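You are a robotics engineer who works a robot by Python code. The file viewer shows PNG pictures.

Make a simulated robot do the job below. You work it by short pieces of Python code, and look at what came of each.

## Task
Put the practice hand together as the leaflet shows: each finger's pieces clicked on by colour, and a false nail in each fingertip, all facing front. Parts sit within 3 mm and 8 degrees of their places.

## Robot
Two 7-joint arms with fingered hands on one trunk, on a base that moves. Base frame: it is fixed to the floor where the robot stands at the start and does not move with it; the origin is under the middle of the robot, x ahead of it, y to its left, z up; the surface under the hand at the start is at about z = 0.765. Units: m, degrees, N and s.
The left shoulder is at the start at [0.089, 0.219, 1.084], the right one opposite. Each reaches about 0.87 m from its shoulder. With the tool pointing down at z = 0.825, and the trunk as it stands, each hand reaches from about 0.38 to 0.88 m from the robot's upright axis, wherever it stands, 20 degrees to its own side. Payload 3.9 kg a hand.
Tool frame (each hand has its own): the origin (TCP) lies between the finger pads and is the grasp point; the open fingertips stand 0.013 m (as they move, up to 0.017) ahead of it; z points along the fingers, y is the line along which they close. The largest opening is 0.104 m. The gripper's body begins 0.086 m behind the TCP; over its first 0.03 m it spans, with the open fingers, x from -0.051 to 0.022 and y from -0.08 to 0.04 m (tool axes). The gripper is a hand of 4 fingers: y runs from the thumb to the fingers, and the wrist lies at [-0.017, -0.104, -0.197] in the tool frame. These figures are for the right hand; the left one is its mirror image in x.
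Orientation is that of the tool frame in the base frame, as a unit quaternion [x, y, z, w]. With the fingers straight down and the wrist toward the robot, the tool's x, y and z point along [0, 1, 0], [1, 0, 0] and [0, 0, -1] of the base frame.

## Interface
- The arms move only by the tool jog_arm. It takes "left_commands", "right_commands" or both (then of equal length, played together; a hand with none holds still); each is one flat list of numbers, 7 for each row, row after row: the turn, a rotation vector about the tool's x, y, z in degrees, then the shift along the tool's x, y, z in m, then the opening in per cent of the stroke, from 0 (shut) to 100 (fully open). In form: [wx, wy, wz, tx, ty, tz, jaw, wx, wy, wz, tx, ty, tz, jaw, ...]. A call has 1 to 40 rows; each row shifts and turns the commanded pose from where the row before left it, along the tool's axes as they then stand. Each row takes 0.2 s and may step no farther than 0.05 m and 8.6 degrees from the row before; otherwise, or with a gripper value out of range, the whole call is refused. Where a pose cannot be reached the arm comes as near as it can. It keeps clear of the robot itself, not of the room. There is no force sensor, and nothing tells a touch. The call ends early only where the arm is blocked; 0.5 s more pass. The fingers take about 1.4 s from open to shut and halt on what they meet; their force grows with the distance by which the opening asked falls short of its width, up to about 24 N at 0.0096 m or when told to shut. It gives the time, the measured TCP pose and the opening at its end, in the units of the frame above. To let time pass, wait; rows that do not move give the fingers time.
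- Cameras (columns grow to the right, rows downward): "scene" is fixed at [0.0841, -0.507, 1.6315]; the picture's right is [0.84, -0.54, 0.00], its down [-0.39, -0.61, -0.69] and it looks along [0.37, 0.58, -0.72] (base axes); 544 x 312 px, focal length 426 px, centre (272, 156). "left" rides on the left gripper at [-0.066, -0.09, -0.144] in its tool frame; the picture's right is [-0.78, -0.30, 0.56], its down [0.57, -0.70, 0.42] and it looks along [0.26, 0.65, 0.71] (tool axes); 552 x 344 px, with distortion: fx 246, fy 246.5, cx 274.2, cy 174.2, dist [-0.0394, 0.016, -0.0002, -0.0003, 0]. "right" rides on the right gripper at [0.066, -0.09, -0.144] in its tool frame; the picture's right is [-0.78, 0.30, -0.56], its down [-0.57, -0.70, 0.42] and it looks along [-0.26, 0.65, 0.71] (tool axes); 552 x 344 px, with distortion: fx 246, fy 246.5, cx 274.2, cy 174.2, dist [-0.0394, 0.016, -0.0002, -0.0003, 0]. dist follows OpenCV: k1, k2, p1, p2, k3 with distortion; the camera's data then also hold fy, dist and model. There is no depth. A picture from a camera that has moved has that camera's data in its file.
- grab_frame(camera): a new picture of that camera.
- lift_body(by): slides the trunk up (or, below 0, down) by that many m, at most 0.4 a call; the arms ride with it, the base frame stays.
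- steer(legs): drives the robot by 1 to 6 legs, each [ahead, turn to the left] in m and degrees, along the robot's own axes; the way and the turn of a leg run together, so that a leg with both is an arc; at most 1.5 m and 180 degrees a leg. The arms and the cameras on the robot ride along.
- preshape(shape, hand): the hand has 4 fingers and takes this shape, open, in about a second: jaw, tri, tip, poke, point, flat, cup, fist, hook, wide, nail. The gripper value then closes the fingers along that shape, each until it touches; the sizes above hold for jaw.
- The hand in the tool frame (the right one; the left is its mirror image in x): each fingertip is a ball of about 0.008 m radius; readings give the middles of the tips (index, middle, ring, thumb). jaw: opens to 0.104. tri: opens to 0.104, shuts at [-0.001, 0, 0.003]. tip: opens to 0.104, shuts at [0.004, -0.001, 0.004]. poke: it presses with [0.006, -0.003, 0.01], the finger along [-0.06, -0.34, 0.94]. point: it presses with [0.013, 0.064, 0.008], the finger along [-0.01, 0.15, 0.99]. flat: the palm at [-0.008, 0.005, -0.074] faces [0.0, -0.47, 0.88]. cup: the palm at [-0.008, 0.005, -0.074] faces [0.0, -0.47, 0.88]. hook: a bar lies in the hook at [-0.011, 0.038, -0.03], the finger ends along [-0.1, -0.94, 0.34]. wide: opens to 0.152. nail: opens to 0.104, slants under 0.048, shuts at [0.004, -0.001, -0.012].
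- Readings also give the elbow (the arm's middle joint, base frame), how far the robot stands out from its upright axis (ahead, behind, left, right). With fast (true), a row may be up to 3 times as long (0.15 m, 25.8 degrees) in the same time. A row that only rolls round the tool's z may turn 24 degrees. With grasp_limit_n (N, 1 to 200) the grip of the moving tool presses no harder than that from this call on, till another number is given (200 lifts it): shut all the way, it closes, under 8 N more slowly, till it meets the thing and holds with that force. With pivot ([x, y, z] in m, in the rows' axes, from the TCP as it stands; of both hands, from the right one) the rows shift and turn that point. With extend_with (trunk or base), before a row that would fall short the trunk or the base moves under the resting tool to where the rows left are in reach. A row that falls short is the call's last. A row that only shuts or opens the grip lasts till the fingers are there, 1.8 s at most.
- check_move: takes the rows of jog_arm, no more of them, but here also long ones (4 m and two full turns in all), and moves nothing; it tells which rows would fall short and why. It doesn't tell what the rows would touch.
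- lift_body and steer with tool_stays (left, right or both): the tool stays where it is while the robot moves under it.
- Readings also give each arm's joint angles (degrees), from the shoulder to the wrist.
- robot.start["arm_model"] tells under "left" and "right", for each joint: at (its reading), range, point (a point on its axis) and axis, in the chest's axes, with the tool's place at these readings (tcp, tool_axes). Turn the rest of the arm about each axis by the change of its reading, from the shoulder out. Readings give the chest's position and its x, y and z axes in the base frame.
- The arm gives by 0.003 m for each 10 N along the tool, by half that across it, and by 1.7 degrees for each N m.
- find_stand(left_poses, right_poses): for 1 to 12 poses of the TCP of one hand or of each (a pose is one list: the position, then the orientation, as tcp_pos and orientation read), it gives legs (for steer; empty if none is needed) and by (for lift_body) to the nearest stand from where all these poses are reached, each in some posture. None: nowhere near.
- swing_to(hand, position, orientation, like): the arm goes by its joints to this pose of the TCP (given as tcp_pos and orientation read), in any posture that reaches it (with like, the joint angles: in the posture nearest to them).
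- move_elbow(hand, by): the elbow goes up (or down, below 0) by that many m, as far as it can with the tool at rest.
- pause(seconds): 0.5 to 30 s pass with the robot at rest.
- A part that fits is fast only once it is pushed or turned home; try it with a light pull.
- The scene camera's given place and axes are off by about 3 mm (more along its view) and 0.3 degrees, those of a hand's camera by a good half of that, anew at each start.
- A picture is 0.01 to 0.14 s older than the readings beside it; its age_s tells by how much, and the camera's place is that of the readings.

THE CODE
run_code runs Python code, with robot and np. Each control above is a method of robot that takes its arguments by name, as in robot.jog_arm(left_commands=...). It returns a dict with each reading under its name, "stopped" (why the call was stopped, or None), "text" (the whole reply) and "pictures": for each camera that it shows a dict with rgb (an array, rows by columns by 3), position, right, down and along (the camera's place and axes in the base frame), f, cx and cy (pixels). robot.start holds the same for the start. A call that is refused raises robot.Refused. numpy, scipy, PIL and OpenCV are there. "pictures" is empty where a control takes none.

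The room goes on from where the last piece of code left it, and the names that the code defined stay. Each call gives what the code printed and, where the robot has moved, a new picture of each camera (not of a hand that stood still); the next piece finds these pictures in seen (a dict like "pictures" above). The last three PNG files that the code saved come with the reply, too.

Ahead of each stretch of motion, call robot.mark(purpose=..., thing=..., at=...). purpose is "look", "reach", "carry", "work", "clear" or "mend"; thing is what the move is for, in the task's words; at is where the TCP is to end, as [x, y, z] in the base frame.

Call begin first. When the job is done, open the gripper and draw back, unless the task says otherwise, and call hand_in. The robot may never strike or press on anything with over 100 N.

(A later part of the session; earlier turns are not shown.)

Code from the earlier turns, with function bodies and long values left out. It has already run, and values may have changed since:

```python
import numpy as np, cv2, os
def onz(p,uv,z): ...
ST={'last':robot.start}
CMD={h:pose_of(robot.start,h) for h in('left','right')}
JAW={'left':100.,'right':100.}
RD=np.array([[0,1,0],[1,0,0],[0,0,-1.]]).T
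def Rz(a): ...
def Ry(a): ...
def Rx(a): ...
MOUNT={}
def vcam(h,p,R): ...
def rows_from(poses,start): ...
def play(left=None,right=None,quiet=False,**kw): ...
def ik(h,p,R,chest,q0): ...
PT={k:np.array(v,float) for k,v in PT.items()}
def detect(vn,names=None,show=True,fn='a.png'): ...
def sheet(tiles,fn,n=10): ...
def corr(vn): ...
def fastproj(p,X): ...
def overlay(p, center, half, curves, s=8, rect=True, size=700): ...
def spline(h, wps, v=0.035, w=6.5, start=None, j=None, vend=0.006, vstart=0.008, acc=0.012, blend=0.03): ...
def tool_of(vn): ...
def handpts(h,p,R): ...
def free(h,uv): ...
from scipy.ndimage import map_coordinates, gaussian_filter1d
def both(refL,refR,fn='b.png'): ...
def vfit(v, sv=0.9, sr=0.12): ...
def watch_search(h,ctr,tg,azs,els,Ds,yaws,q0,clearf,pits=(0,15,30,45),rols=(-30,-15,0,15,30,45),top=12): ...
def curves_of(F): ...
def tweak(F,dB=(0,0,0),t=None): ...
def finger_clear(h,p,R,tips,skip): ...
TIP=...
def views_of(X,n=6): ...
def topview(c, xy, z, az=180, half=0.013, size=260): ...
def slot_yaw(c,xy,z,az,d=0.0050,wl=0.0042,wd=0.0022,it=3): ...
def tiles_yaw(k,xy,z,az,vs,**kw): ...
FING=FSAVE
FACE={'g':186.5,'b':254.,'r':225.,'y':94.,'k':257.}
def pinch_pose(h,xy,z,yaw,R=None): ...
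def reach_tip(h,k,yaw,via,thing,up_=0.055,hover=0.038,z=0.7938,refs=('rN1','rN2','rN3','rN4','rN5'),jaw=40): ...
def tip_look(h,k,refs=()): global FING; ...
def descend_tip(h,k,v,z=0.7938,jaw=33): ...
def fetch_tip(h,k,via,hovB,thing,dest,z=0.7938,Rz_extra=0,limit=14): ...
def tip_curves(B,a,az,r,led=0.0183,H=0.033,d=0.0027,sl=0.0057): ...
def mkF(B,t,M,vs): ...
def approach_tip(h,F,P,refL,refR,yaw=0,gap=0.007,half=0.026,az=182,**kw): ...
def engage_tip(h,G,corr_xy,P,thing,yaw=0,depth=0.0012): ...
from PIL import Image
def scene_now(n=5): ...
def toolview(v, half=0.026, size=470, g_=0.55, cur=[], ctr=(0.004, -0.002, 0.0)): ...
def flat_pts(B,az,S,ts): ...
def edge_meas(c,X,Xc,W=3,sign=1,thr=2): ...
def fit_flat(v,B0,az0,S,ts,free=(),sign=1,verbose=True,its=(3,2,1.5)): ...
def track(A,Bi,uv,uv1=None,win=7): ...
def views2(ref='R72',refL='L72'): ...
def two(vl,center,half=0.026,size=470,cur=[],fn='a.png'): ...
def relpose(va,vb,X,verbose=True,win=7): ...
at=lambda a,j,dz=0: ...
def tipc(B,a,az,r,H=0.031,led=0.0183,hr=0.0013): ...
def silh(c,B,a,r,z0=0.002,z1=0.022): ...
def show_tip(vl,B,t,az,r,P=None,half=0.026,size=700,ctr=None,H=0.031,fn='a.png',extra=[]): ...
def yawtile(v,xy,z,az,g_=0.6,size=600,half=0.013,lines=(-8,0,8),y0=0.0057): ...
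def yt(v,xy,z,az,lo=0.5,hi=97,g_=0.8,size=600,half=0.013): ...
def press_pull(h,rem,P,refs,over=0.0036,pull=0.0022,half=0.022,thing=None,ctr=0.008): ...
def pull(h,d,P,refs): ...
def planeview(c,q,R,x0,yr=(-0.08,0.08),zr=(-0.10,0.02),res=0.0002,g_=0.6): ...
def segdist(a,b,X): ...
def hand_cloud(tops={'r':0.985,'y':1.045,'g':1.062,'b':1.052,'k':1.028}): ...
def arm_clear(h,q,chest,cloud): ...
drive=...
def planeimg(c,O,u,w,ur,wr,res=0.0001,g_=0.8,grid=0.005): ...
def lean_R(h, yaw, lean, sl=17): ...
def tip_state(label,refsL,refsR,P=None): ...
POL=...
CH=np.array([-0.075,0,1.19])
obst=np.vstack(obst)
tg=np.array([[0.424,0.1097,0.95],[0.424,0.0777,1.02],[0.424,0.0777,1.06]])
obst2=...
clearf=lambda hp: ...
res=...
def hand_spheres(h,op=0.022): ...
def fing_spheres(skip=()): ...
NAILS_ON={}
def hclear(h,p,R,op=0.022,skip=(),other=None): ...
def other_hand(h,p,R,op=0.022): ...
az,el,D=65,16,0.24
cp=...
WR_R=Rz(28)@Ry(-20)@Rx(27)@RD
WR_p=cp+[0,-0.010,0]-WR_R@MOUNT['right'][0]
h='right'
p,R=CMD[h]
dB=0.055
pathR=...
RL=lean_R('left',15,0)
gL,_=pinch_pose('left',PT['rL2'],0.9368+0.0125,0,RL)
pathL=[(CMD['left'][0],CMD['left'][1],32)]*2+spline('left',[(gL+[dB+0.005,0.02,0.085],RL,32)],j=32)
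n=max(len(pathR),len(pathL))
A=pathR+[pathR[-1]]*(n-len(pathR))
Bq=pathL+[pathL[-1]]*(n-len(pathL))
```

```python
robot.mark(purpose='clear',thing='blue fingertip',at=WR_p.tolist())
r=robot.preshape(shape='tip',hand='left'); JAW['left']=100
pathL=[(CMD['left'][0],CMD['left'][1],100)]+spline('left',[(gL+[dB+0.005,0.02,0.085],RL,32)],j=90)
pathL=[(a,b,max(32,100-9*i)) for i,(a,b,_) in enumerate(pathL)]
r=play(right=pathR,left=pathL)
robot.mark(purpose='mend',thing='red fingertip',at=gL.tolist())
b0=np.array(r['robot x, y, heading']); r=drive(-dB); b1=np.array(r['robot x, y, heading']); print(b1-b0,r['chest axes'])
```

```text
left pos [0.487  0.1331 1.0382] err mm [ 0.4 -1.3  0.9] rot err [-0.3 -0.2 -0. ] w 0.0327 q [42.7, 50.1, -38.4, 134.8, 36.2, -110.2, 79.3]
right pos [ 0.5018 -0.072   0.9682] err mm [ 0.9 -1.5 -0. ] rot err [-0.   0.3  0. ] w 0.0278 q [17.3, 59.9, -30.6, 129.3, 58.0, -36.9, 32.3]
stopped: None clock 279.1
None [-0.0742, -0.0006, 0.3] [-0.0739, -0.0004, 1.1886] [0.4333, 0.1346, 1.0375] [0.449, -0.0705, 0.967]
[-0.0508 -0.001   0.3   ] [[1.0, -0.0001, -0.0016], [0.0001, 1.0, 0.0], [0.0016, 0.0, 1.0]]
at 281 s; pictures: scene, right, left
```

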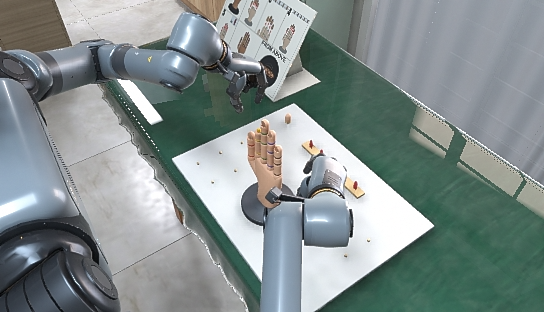

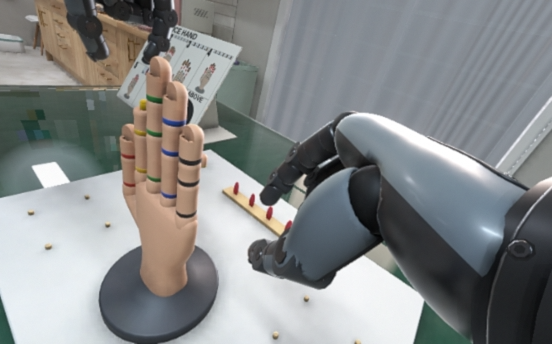

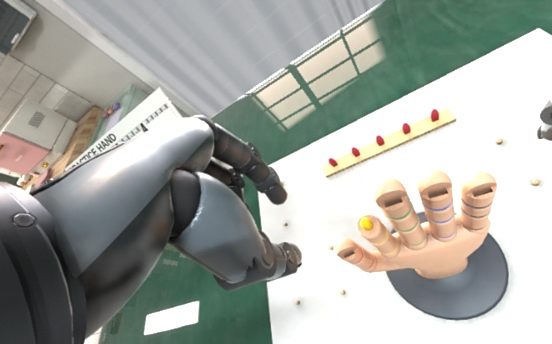

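```python
d=np.array([-0.0532,0,0])
for hh in ('left','right'): CMD[hh]=(CMD[hh][0]+d,CMD[hh][1])
vs=both(['rN1','rN2','rN3','rN4','rN5','yM2'],['rN1','rN2','rN3'])
SEAT={'r':PT['rL2']-[0,0,0.0015],'y':PT['yM2']-[0,0,0.0015],'g':PT['gM2']-[0,0,0.0015],'b':PT['bM2']-[0,0,0.0015],'k':PT['kM2']-[0,0,0.0005]}
sheet([yt(vs[0],SEAT[k],SEAT[k][2]+0.0183,182,size=470) for k in 'rgbk'],'a.png',4)
```

```text
left tcp by camera [0.4338 0.1345 1.0383] err mm [0.4 0.2 1. ] rot [-0.3   0.09 -0.21]
right tcp by camera [ 0.4491 -0.0723  0.9681] err mm [ 1.5 -1.8 -0.2] rot [-0.09  0.19  0.04]
L106 [ 0.99  0.98 -0.76 -0.01  0.01 -0.03] {'rN1': 0.3, 'rN2': 0.4, 'rN3': 0.4, 'rN4': 0.4, 'rN5': 0.3, 'yM2': 0.2}
R106 [-0.02 -0.41  0.04  0.06 -0.    0.01] {'rN1': 0.4, 'rN2': 0.3, 'rN3': 0.2}
at 281 s; pictures: b.png, a.png
```

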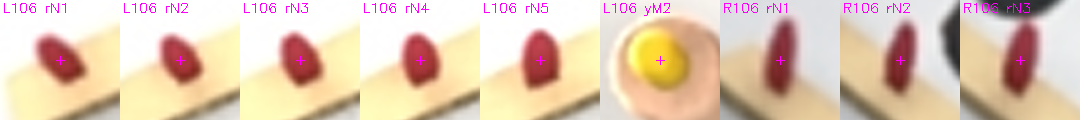

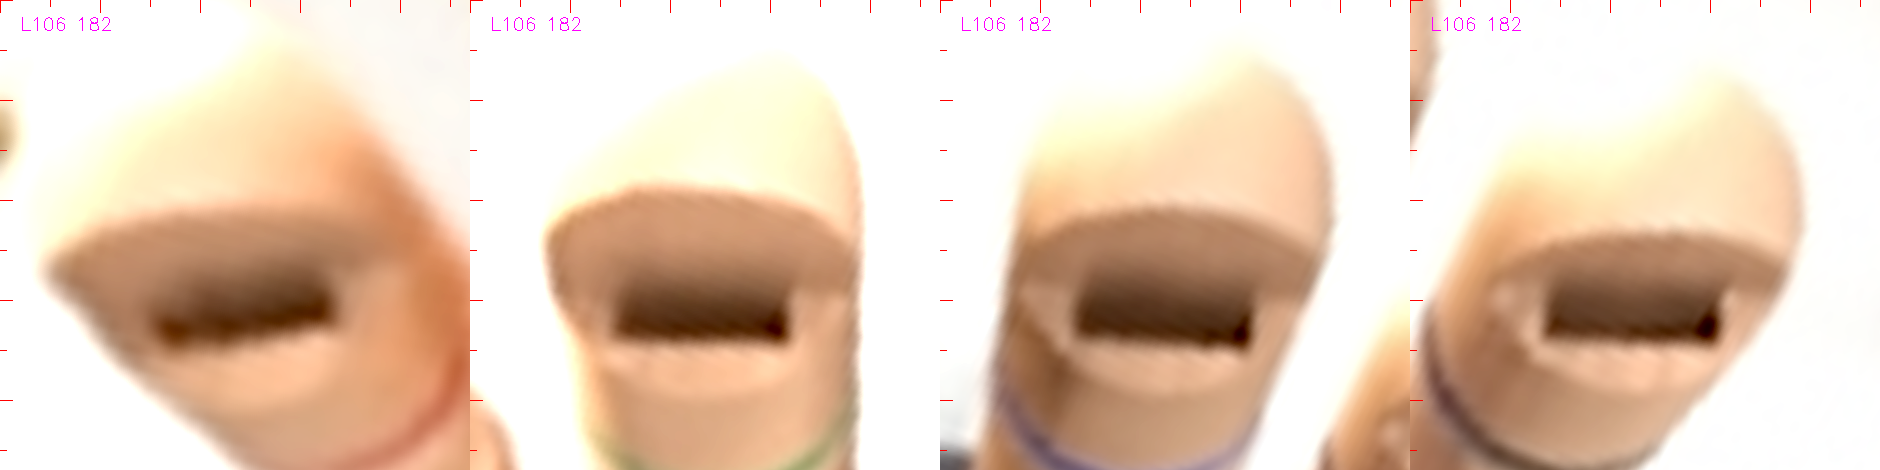

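```python
h='left'; q,_=tool_of(vs[0]); e=0.5*(q+np.array(ST['last']['left_tcp_pos']))-CMD[h][0]; print(e)
RL=lean_R('left',17,0); gL,_=pinch_pose('left',PT['rL2'],0.9495,0,RL); g=gL-e*[0.7,0.7,0.7]
path=spline(h,[(g+[0,0.002,0.04],RL,32),(g,RL,30)],v=0.025,blend=0.015)
t=robot.check_move(left_commands=rows_from(path+[(g,Rz(-12)@RL,30)],CMD[h]))['text']; print(t[:300])
if 'every row' in t:
    r=play(left=path); print(r['left_fingertips'])
    vs=both(['rN2','rN3','rN4','rN5'],['rN1','rN2','rN3']); q,R=tool_of(vs[0]); print(R.T@(np.r_[PT['rL2'][:2],0.9495]-q))
    show_tip(vs,SEAT['r'],(0,0),192,0.0098,None,H=0.033,half=0.032,ctr=SEAT['r']+[0,0,0.014])
```

```text
[-0.0005 -0.0002  0.0004]
every row is in reach
left fingertips at the last pose, as now bent (base frame): [[0.45, 0.106, 0.949], [0.421, 0.124, 0.998], [0.416, 0.143, 1.007], [0.401, 0.111, 0.95]]
left pos [0.4259 0.1147 0.953 ] err mm [-1.   0.2  0.8] rot err [-0.2 -0.1 -0. ] w 0.0316 q [37.1, 47.8, -50.1, 131.8, 23.6, -103.8, 85.0]
stopped: None clock 282.7
[[-0.0092, 0.0226, 0.0037], [0.0116, -0.0039, -0.045], [0.0294, -0.0067, -0.0541], [0.0005, -0.0237, 0.0033]]
left tcp by camera [0.4258 0.1151 0.9534] err mm [-1.   0.6  1.2] rot [-0.29  0.03 -0.09]
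right tcp by camera [ 0.4486 -0.0719  0.9685] err mm [ 0.9 -1.4  0.3] rot [-0.08  0.07  0.03]
L107 [ 0.04 -0.17 -0.08  0.02  0.01 -0.01] {'rN2': 0.1, 'rN4': 0.2, 'rN5': 0.1}
R107 [-0.06 -0.27  0.02  0.04 -0.01  0.  ] {'rN1': 0.2, 'rN2': 0.3, 'rN3': 0.1}
[-0.0048 -0.0017  0.0041]
at 283 s; pictures: scene, left, b.png, a.png
```

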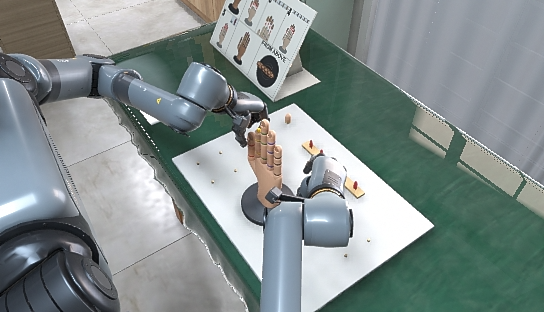

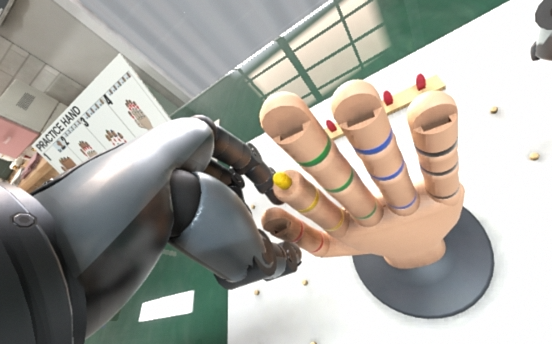

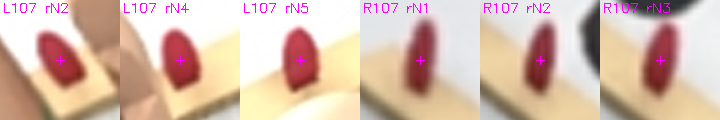

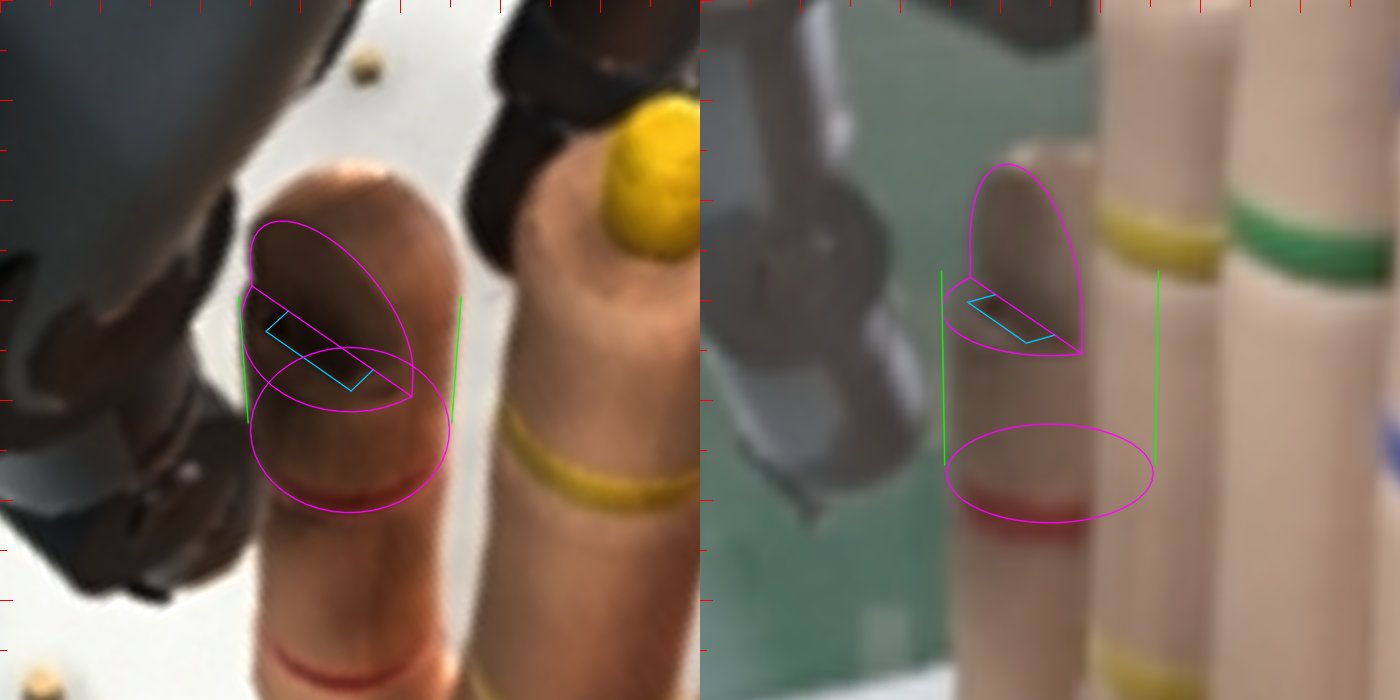

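```python
h='left'; p,R=CMD[h]; offL=np.array([-0.0045,-0.002,0]); ax=p+R@offL
at=lambda a,j,dz=0:(ax-(Rz(a)@R)@offL+[0,0,dz],Rz(a)@R,j)
robot.mark(purpose='work',thing='red fingertip',at=at(-10,0)[0].tolist())
r=play(left=[at(0,0)],grasp_limit_n=16); print(r['left_fingertips'])
va=tip_state('closed',['rN2','rN4','rN5'],['rN1','rN2','rN3'])
r=play(left=[at(-3,0),at(-7,0),at(-10,0),at(-10,0)]); print(r['left_fingertips'])
vb=tip_state('turned',['rN2','rN4','rN5'],['rN1','rN2','rN3'])
X=SEAT['r']
sheet([yt(v,X,X[2]+0.0183,182,size=470,hi=80) for v in (vs[0],va[0],vb[0])]+[cv2.resize(overlay(corr(v),X+[0,0,0.018],0.02,[],size=470),(470,470)) for v in (vs[1],va[1],vb[1])],'a.png',3)
```

```text
left pos [0.4258 0.1148 0.9525] err mm [-1.1  0.3  0.3] rot err [-0.3  0.  -0. ] w 0.018 q [37.1, 47.8, -50.1, 131.8, 23.6, -103.8, 85.0]
stopped: None clock 284.0
[[-0.0071, 0.0124, 0.0032], [0.0121, -0.0036, -0.0478], [0.03, -0.0077, -0.0561], [0.0002, -0.0185, 0.0017]]
closed ('L108', 'R108') [array([0.4259, 0.115 , 0.953 ]), array([ 0.4487, -0.0716,  0.9687])]
left pos [0.4263 0.1129 0.953 ] err mm [-1.4 -1.5  0.8] rot err [-0.2 -0.2 -0.4] w 0.0148 q [36.0, 52.2, -49.0, 133.7, 26.5, -95.4, 77.0]
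stopped: None clock 285.3
[[-0.0075, 0.0106, 0.0042], [0.011, -0.0032, -0.0569], [0.0301, -0.0041, -0.0634], [0.0011, -0.0162, 0.0026]]
turned ('L109', 'R109') [array([0.4261, 0.1137, 0.9526]), array([ 0.4489, -0.0718,  0.9687])]
at 285 s; pictures: scene, left, a.png
```

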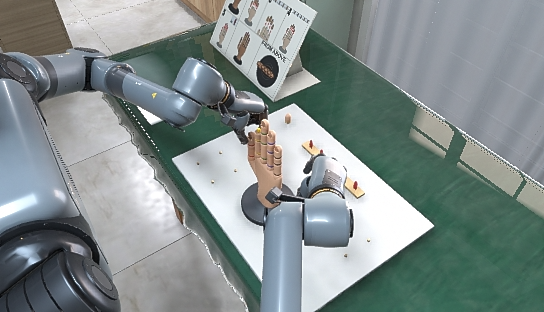

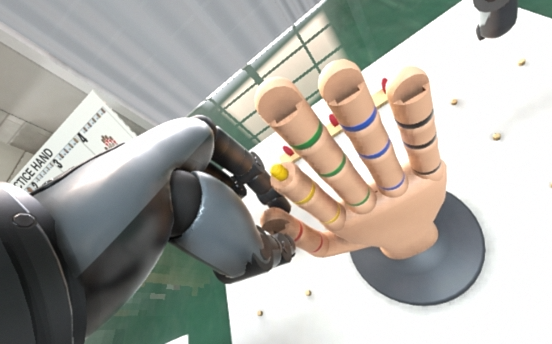

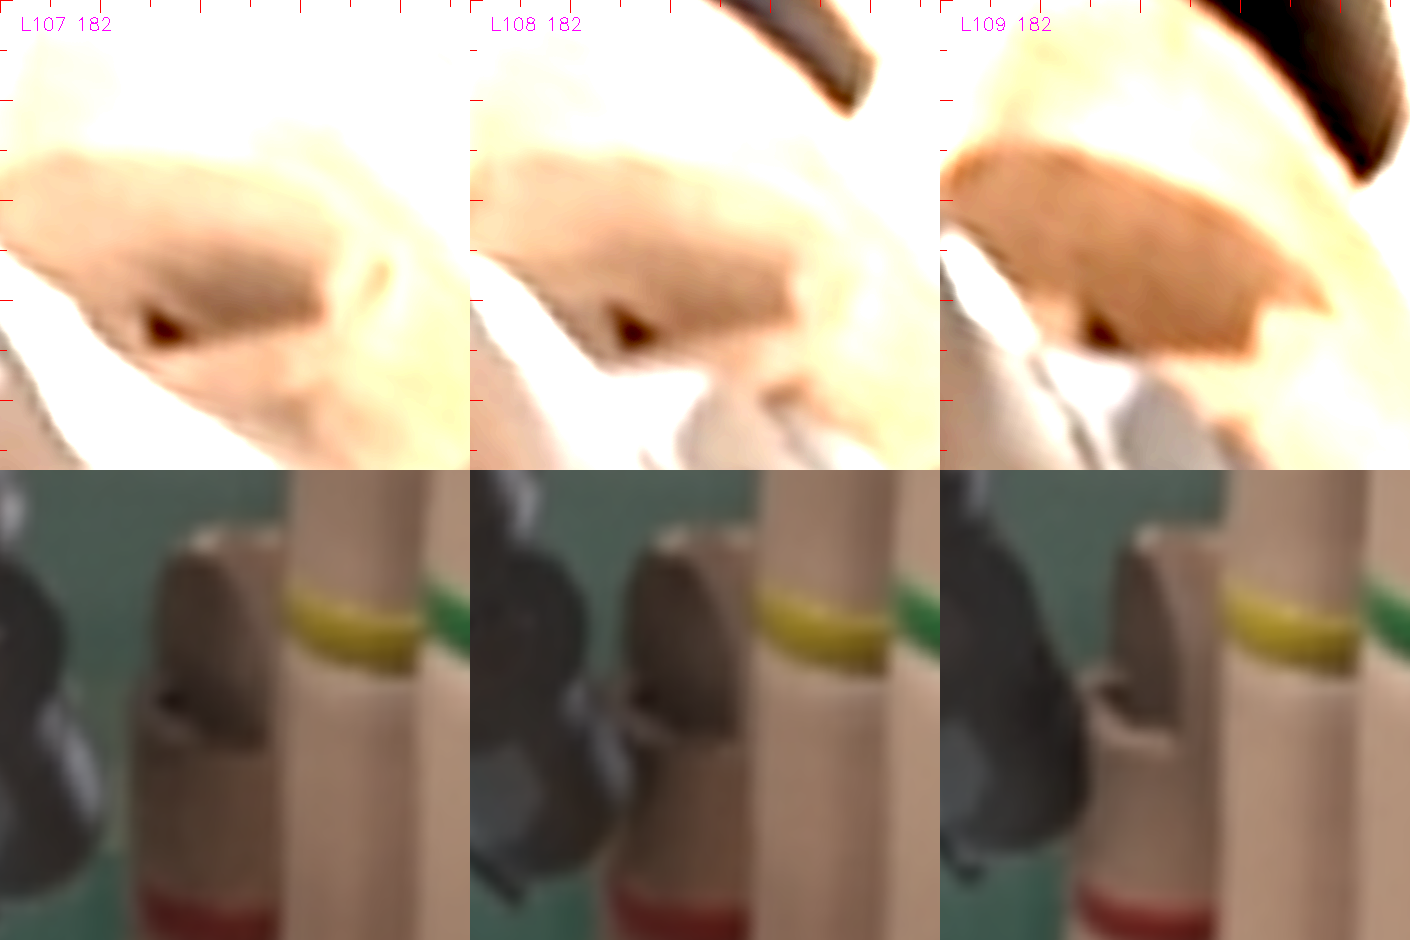

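```python
h='left'; REFS=(['rN2','rN4','rN5'],['rN1','rN2','rN3']); P=PT['rL2'].copy()
wa,p2=press_pull(h,0.0,P,REFS,over=0.0036)
give=tool_of(wa[0])[0][2]-p2[2]; print('give',give)
wb=pull(h,0.0036+0.0024,P,REFS)
p,R=CMD[h]; p=p-[0,0,0.002]
robot.mark(purpose='clear',thing='red fingertip',at=(p+[0,0,0.05]).tolist())
r=play(left=[(p,R,0),(p,R,26)]); wc=tip_state('open',*REFS)
sheet([yt(v,X,X[2]+0.0183,182,size=470,hi=85) for v in (wa[0],wb[0],wc[0])]+[overlay(corr(v),X+[0,0,0.014],0.022,[],size=470) for v in (wa[1],wb[1],wc[1])],'a.png',3)
```

```text
left pos [0.4278 0.1139 0.9522] err mm [ 0.1 -0.5  3.6] rot err [-0.3 -0.5 -0.2] w 0.0147 q [35.8, 52.2, -49.1, 133.7, 25.9, -95.1, 77.1]
stopped: None clock 286.0
[[-0.0075, 0.0106, 0.0042], [0.011, -0.0032, -0.0569], [0.0301, -0.0041, -0.0634], [0.0017, -0.0159, 0.0019]]
pressed ('L110', 'R110') [array([0.4258, 0.1136, 0.9516]), array([ 0.4484, -0.0719,  0.969 ])]
give 0.002966407284416328
left pos [0.4267 0.1136 0.9526] err mm [-1.  -0.8 -2. ] rot err [-0.1 -0.1 -0.2] w 0.0148 q [36.0, 52.1, -49.0, 133.9, 26.3, -95.7, 77.1]
stopped: None clock 286.9
pulled ('L111', 'R111') [array([0.4255, 0.1139, 0.953 ]), array([ 0.4479, -0.071 ,  0.9686])]
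left pos [0.4269 0.1136 0.954 ] err mm [-0.8 -0.8  1.4] rot err [-0.2 -0.2 -0.4] w 0.0272 q [36.1, 52.1, -48.9, 133.8, 26.5, -95.6, 77.0]
stopped: None clock 288.4
open ('L112', 'R112') [array([0.4253, 0.1139, 0.9544]), array([ 0.4475, -0.0725,  0.9691])]
at 288 s; pictures: scene, left, a.png
```

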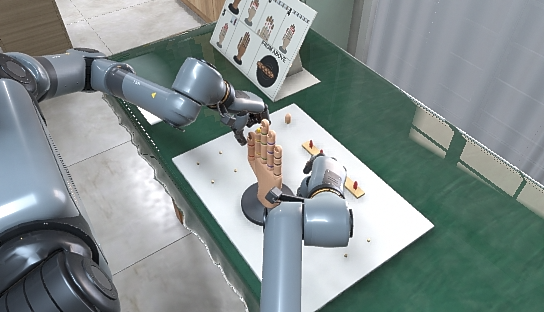

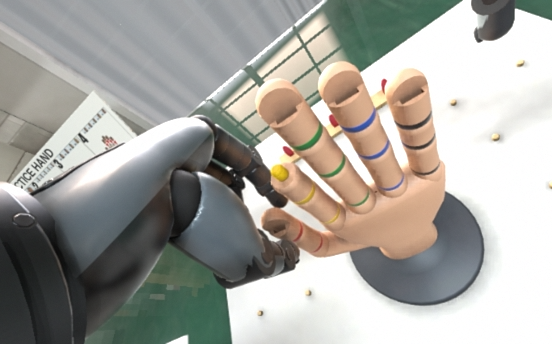

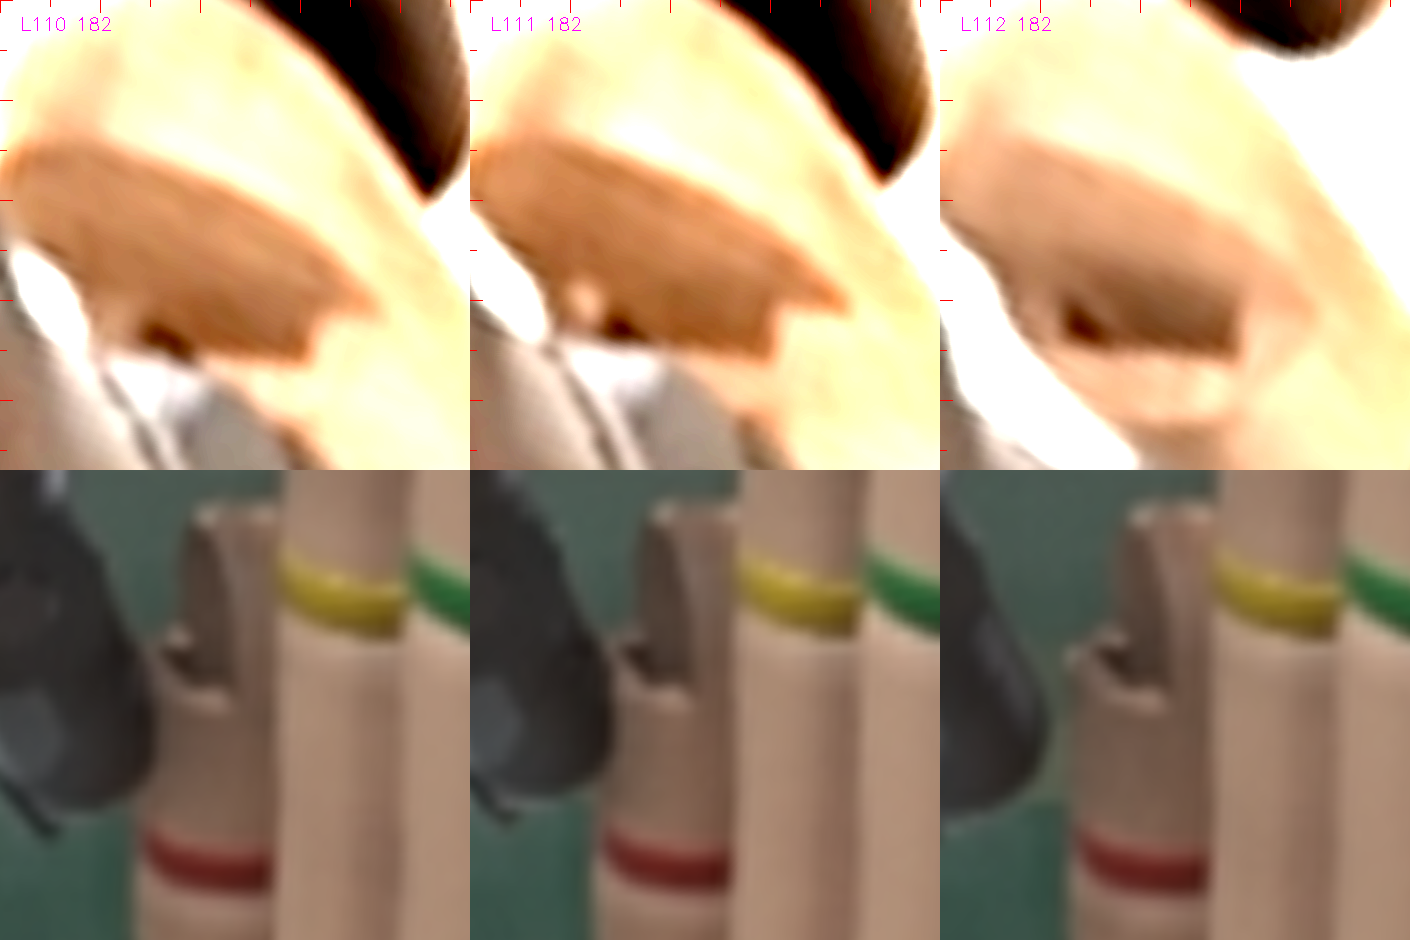

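```python
def slot_az(v,X,az=182,z=None,verbose=True,y0=0.0057,w=0.0038):
    # direction of the slot's front edge, from the dark-to-light step in the top view
    c=corr(v); size=520; half=0.013; im=topview(c,X,X[2]+0.0183 if z is None else z,az,half=half,size=size).astype(float).mean(2); k=size/2/half
    g=gaussian_filter1d(np.log(im+5),5,axis=0,order=1); best=None
    us=np.linspace(-w,w,30)*k
    for du in np.arange(-0.0012,0.0013,0.0003):
      for a in np.arange(-20,20.1,0.5):
        for off_ in np.arange(-0.002,0.0021,0.0001):
            s=map_coordinates(g,[size/2+(y0+off_)*k-us*np.tan(np.radians(a)),size/2+du*k+us],order=1); sc=np.mean(np.minimum(s,np.percentile(s,60)))
            if best is None or sc>best[0]: best=(sc,a,off_,du)
    if verbose: print(v,'slot faces',az+best[1],'off',round(best[2]*1000,1),round(best[3]*1000,1))
    return az+best[1]
for v in ('L106','L107','L109','L112'): slot_az(v,X)
h='left'; p,R=CMD[h]; ax=p+R@offL
at=lambda a,j,dz=0:(ax-(Rz(a)@R)@offL+[0,0,dz],Rz(a)@R,j)
robot.mark(purpose='mend',thing='red fingertip',at=at(8,0)[0].tolist())
r=play(left=[at(0,0,-0.0005),at(3,0,-0.0005),at(6,0,-0.0005),at(8,0,-0.0005),at(8,0,-0.0005)],grasp_limit_n=10) if False else None
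r=play(left=[at(0,0)],grasp_limit_n=10,quiet=True)
r=play(left=[at(3,0),at(6,0),at(9,0),at(9,0)]); print(r['left_fingertips'])
va=tip_state('turned',*REFS); slot_az(va[0],X)
sheet([yt(v,X,X[2]+0.0183,182,size=470,hi=85) for v in (wc[0],va[0])]+[overlay(corr(v),X+[0,0,0.018],0.014,[],size=470) for v in (wc[1],va[1])],'a.png',4)
```

```text
L106 slot faces 191.0 off 0.0 1.2
L107 slot faces 194.0 off 0.1 -0.6
L109 slot faces 184.0 off 1.0 -1.2
L112 slot faces 177.0 off 0.8 -1.2
left pos [0.4268 0.1123 0.9541] err mm [-0.1 -2.2  1.5] rot err [-0.4 -0.1  0. ] w 0.0162 q [37.2, 48.3, -50.2, 132.4, 23.8, -103.0, 84.7]
stopped: None clock 291.1
[[-0.0081, 0.0135, 0.0037], [0.011, -0.0037, -0.0573], [0.0295, -0.0047, -0.0642], [0.0028, -0.0166, 0.0021]]
turned ('L113', 'R113') [array([0.4261, 0.1128, 0.9533]), array([ 0.4478, -0.0728,  0.969 ])]
L113 slot faces 163.0 off 0.3 -1.2
at 291 s; pictures: scene, left, a.png
```

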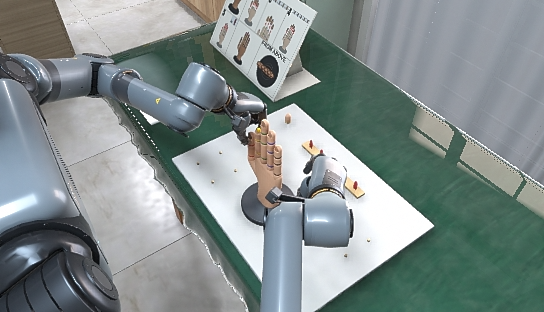

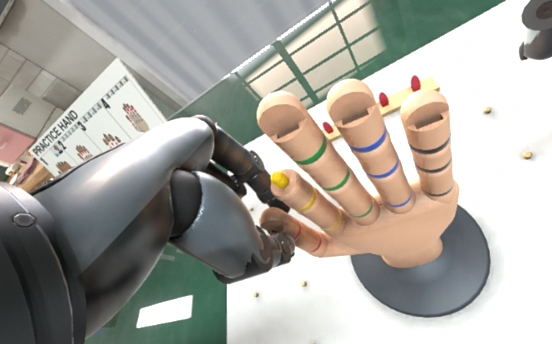

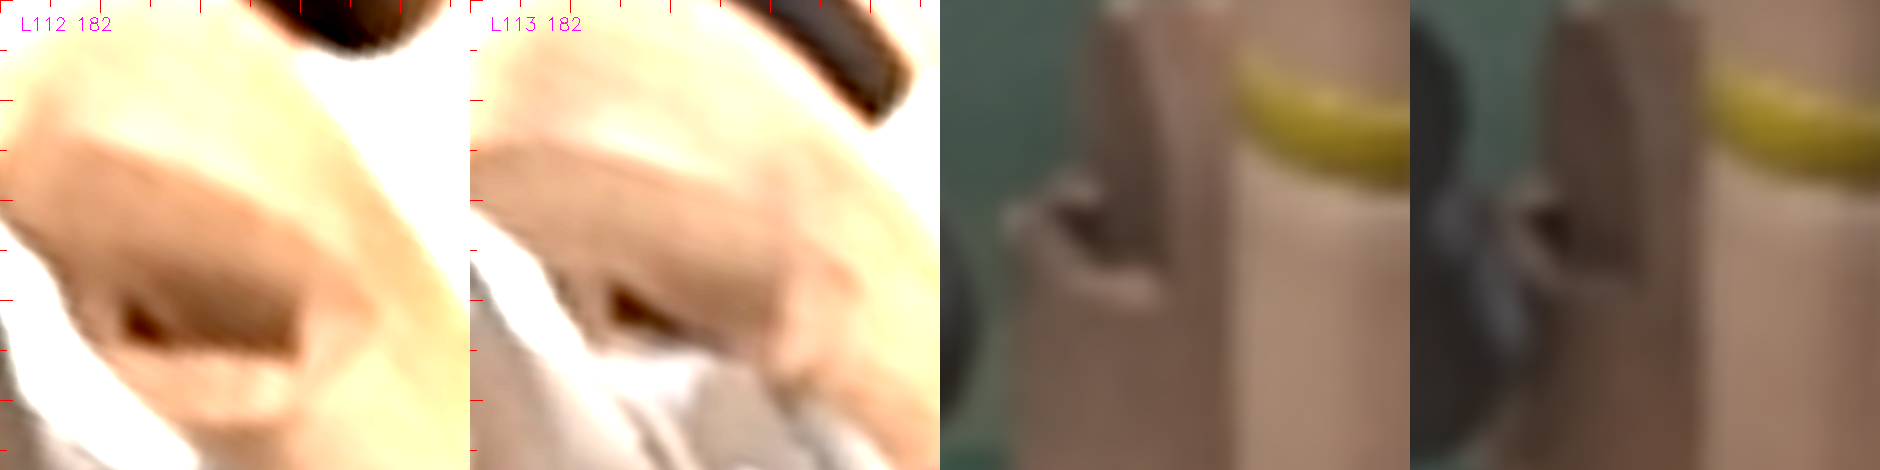

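```python
ax=ax+[0,-0.001,0]
r=play(left=[at(12.5,0),at(12.5,0),at(12.5,26)]); print(r['left_fingertips'])
vb=tip_state('open',*REFS); slot_az(vb[0],X)
sheet([yt(v,X,X[2]+0.0183,182,size=470,hi=85) for v in (va[0],vb[0])]+[overlay(corr(v),X+[0,0,0.014],0.018,[],size=470) for v in (wc[1],vb[1])],'a.png',4)
```

```text
left pos [0.4263 0.1123 0.9536] err mm [-0.3 -1.2  1. ] rot err [-0.5 -0.2 -0.1] w 0.0277 q [37.8, 46.6, -50.8, 131.5, 23.0, -105.9, 87.5]
stopped: None clock 292.9
[[-0.0085, 0.0198, 0.0036], [0.0111, -0.0034, -0.0473], [0.0298, -0.007, -0.0542], [0.0003, -0.0219, 0.0022]]
open ('L114', 'R114') [array([0.424 , 0.1114, 0.9534]), array([ 0.4475, -0.0725,  0.9691])]
L114 slot faces 185.5 off 0.9 -1.2
at 293 s; pictures: scene, left, a.png
```

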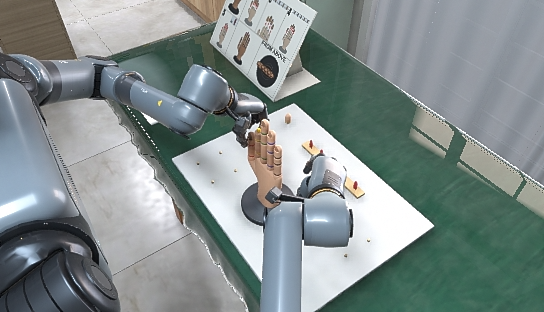

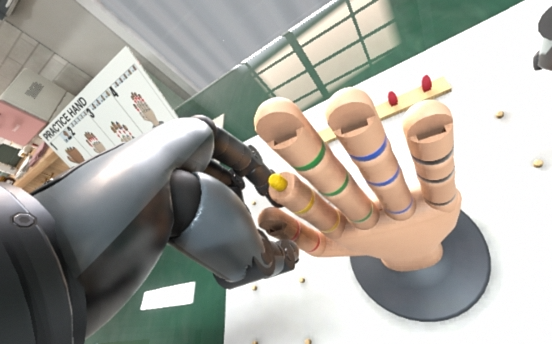

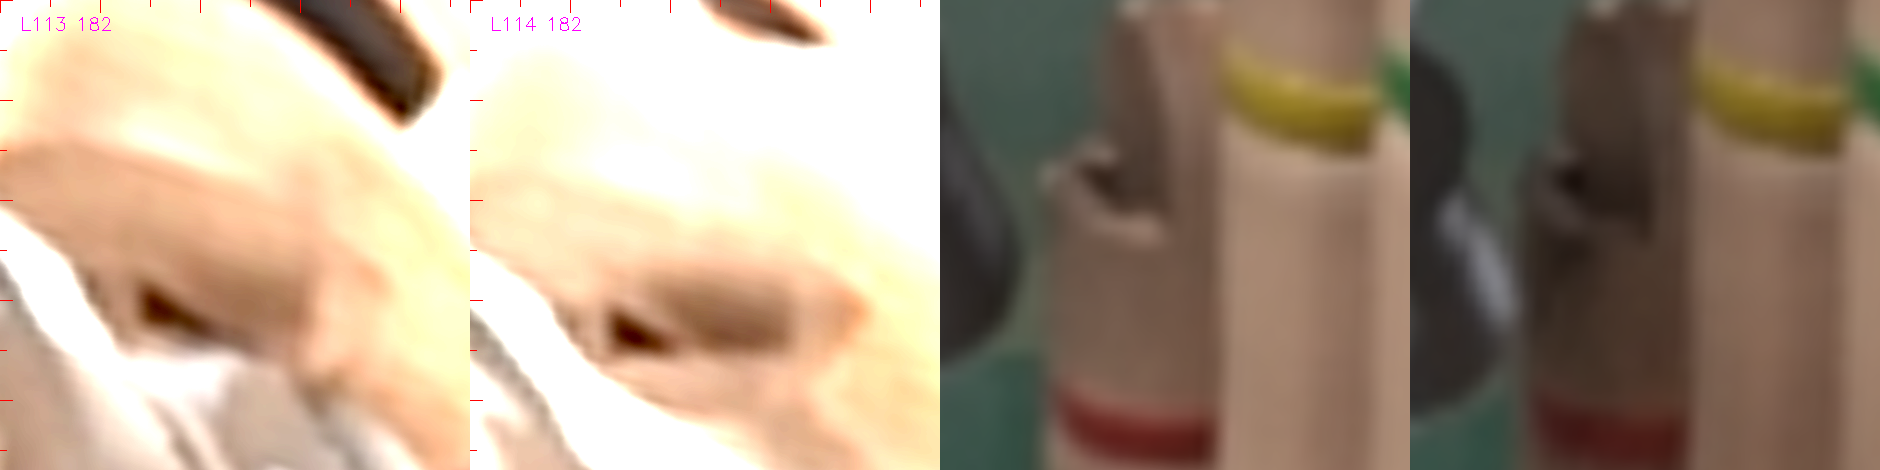

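```python
c=scene_now(); im=cv2.resize(c['rgb'][0:130,190:350],None,fx=6,fy=6,interpolation=cv2.INTER_CUBIC); Image.fromarray(im).save('a.png')
c2=corr('R77'); Image.fromarray(cv2.resize(c2['rgb'][0:130,190:350],None,fx=6,fy=6,interpolation=cv2.INTER_CUBIC)).save('b.png')
print([onz(c,np.array(u),0.775).round(3) for u in [(275,101),(320,83)]])
```

```text
[array([0.666, 0.375, 0.775]), array([0.843, 0.373, 0.775])]
at 293 s; pictures: a.png, b.png
```

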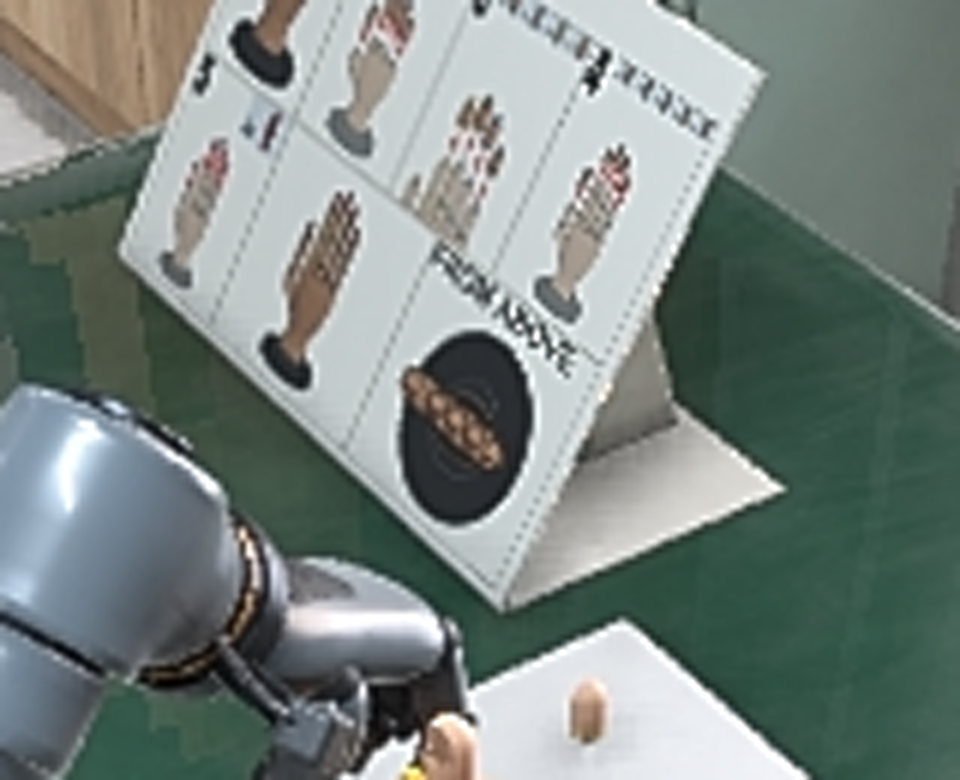

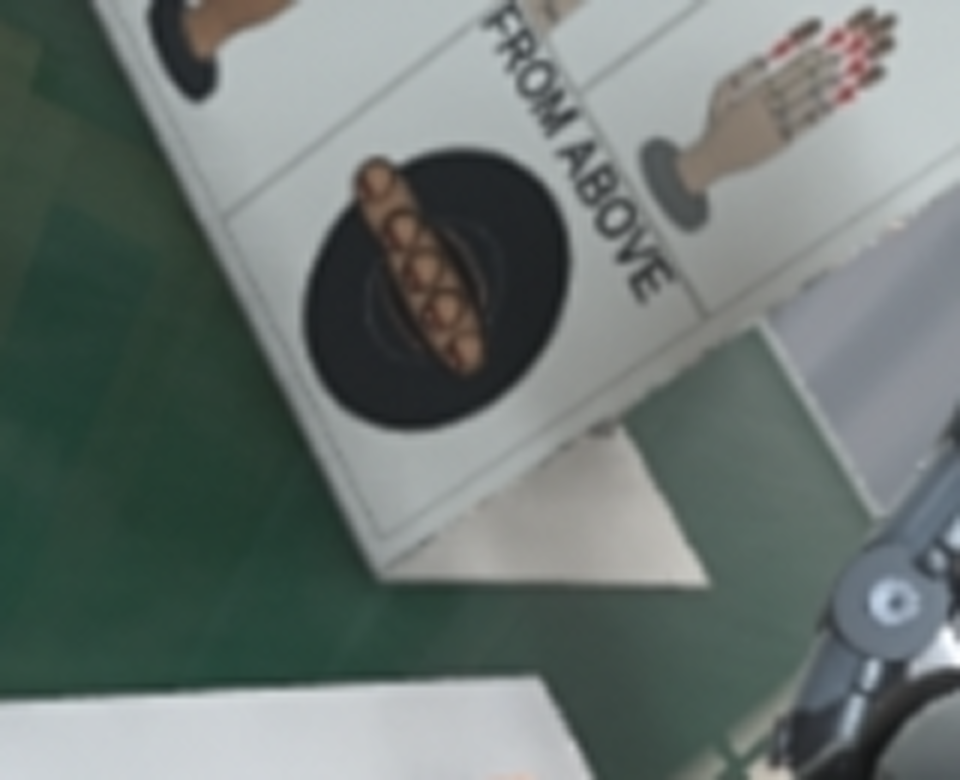

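```python
h='left'; p,R=CMD[h]; Ry_=lean_R('left',-76,10); g,_=pinch_pose('left',TIP['y'],0.7942,0,Ry_)
robot.mark(purpose='reach',thing='yellow fingertip',at=g.tolist())
path=spline(h,[(p+[0,0.003,0.045],R,30),(np.array([0.50,0.20,1.0]),lean_R(h,-15,3),32),(np.array([0.625,0.265,0.93]),lean_R(h,-68,10),32),(g+[0,0,0.045],Ry_,32)],vstart=0.004,acc=0.008)
print([round(hclear('left',a[0],a[1],op=0.022,skip=('r',) if i<4 else ())*1000) for i,a in enumerate(path)])
t=robot.check_move(left_commands=rows_from(path+[(g,Ry_,28)],CMD[h]))['text']; print(t[:300])
if 'every row' in t:
    r=play(left=path); v,Fx=tip_look(h,'y',refs=('rN1','rN2','rN3','rN4')); print(tool_of(v)[0]-CMD[h][0])
    slot_az(v,Fx['B'],az=94); sheet([yt(v,Fx['B'],0.7995,94)],'b.png',1)
```

```text
[17, 18, 19, 21, 20, 30, 47, 67, 87, 104, 119, 134, 147, 156, 168, 182, 198, 204, 207, 210, 212, 214, 215, 216]
every row is in reach
left fingertips at the last pose, as now bent (base frame): [[0.641, 0.244, 0.795], [0.646, 0.273, 0.847], [0.662, 0.28, 0.858], [0.64, 0.287, 0.796]]
left pos [0.6445 0.2644 0.8442] err mm [ 0.  -3.5  1.2] rot err [-0.4 -0.2 -0.3] w 0.0337 q [56.2, 36.8, -33.6, 42.9, 92.1, -69.1, -80.5]
stopped: None clock 298.3
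left tcp by camera [0.6437 0.2638 0.8448] err mm [-0.7 -4.1  1.9] rot [-0.49 -0.15 -0.34]
L115 [-0.08  1.02  0.2  -0.08 -0.01 -0.  ] {'rN1': 0.5, 'rN2': 0.5, 'rN3': 0.6, 'rN4': 0.5}
bottom [0.6414 0.2685 0.7812] tilt [-0.  0.] {} n 27 pegs 0 med 0.41
known [0.6405 0.2688] in tool [-0.0126 -0.0081  0.0615]
[ 0.     -0.0032  0.0014]
L115 slot faces 96.0 off 0.2 0.3
at 298 s; pictures: scene, left, a.png, b.png
```

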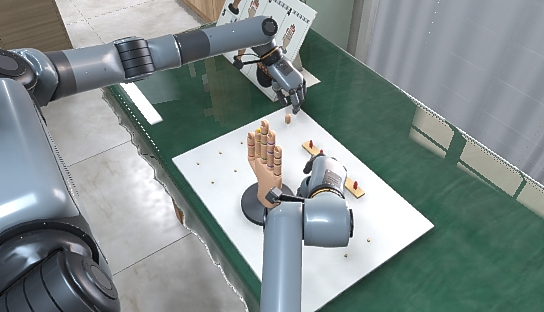

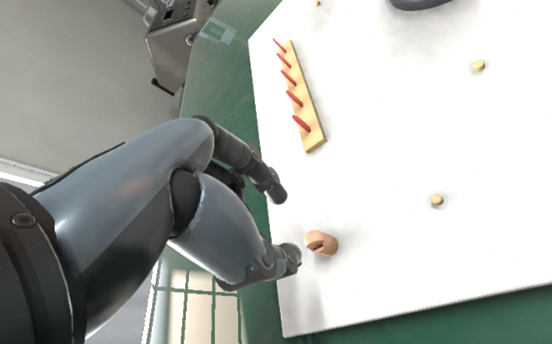

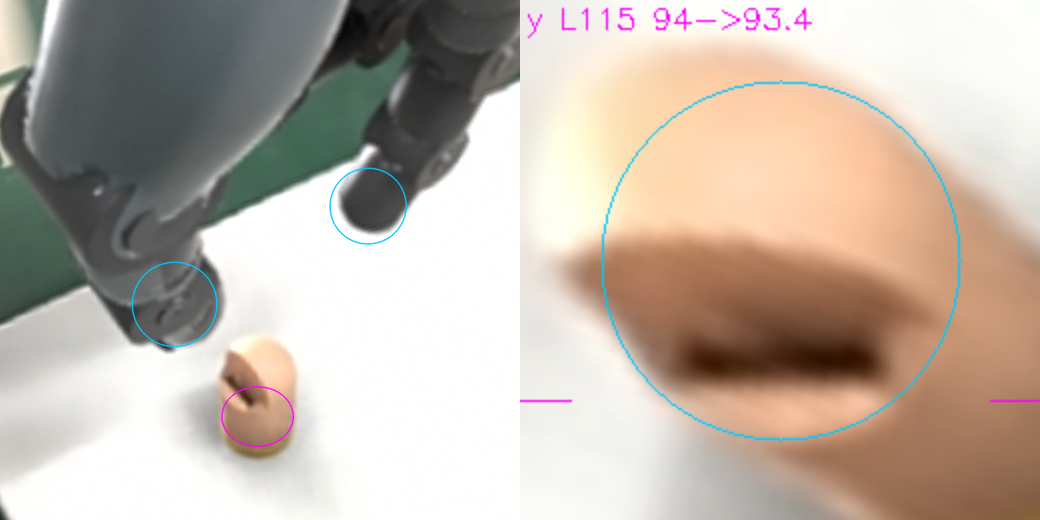

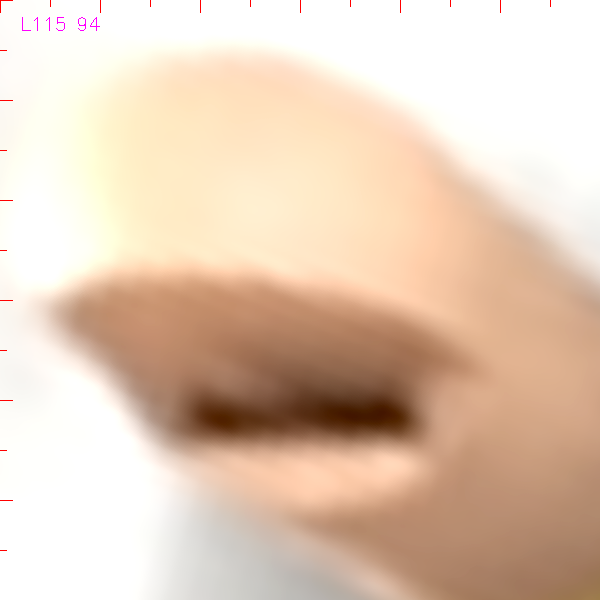

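```python
TIP['y']=np.array([0.6413,0.2686]); FACE['y']=95
v=descend_tip('left','y',v,z=0.7935,jaw=28); vy=v
T=detect(v,['rN1','rN2','rN3']); vfit(v); q,R=tool_of(v); print(q, R.T@(np.r_[TIP['y'],0.7942]-q))
show_tip([v,'L115'],np.r_[TIP['y'],0.7812],(0,0),95,0.0087,H=0.030,half=0.03,fn='b.png')
```

```text
left pos [0.6449 0.2697 0.8038] err mm [-0.4 -0.6  6.5] rot err [-0.4 -0.2 -0.3] w 0.0295 q [64.5, 27.6, -32.9, 17.3, 93.4, -68.4, -95.5]
stopped: None clock 300.0
[[-0.0088, 0.0223, 0.0035], [0.011, -0.0032, -0.0451], [0.0297, -0.0067, -0.0536], [-0.0001, -0.023, 0.0034]]
left tcp by camera [0.6431 0.2681 0.803 ] err mm [-2.2 -2.1  5.7] rot [-0.32 -0.13 -0.35]
in tool [-0.0046 -0.0019  0.0174]
L116 [-0.96  0.55  0.16 -0.05 -0.07 -0.03] {'rN1': 0.4, 'rN2': 0.4, 'rN3': 0.6}
[0.6443 0.2685 0.8034] [-0.0044 -0.0013  0.0086]
at 300 s; pictures: scene, left, a.png, b.png
```

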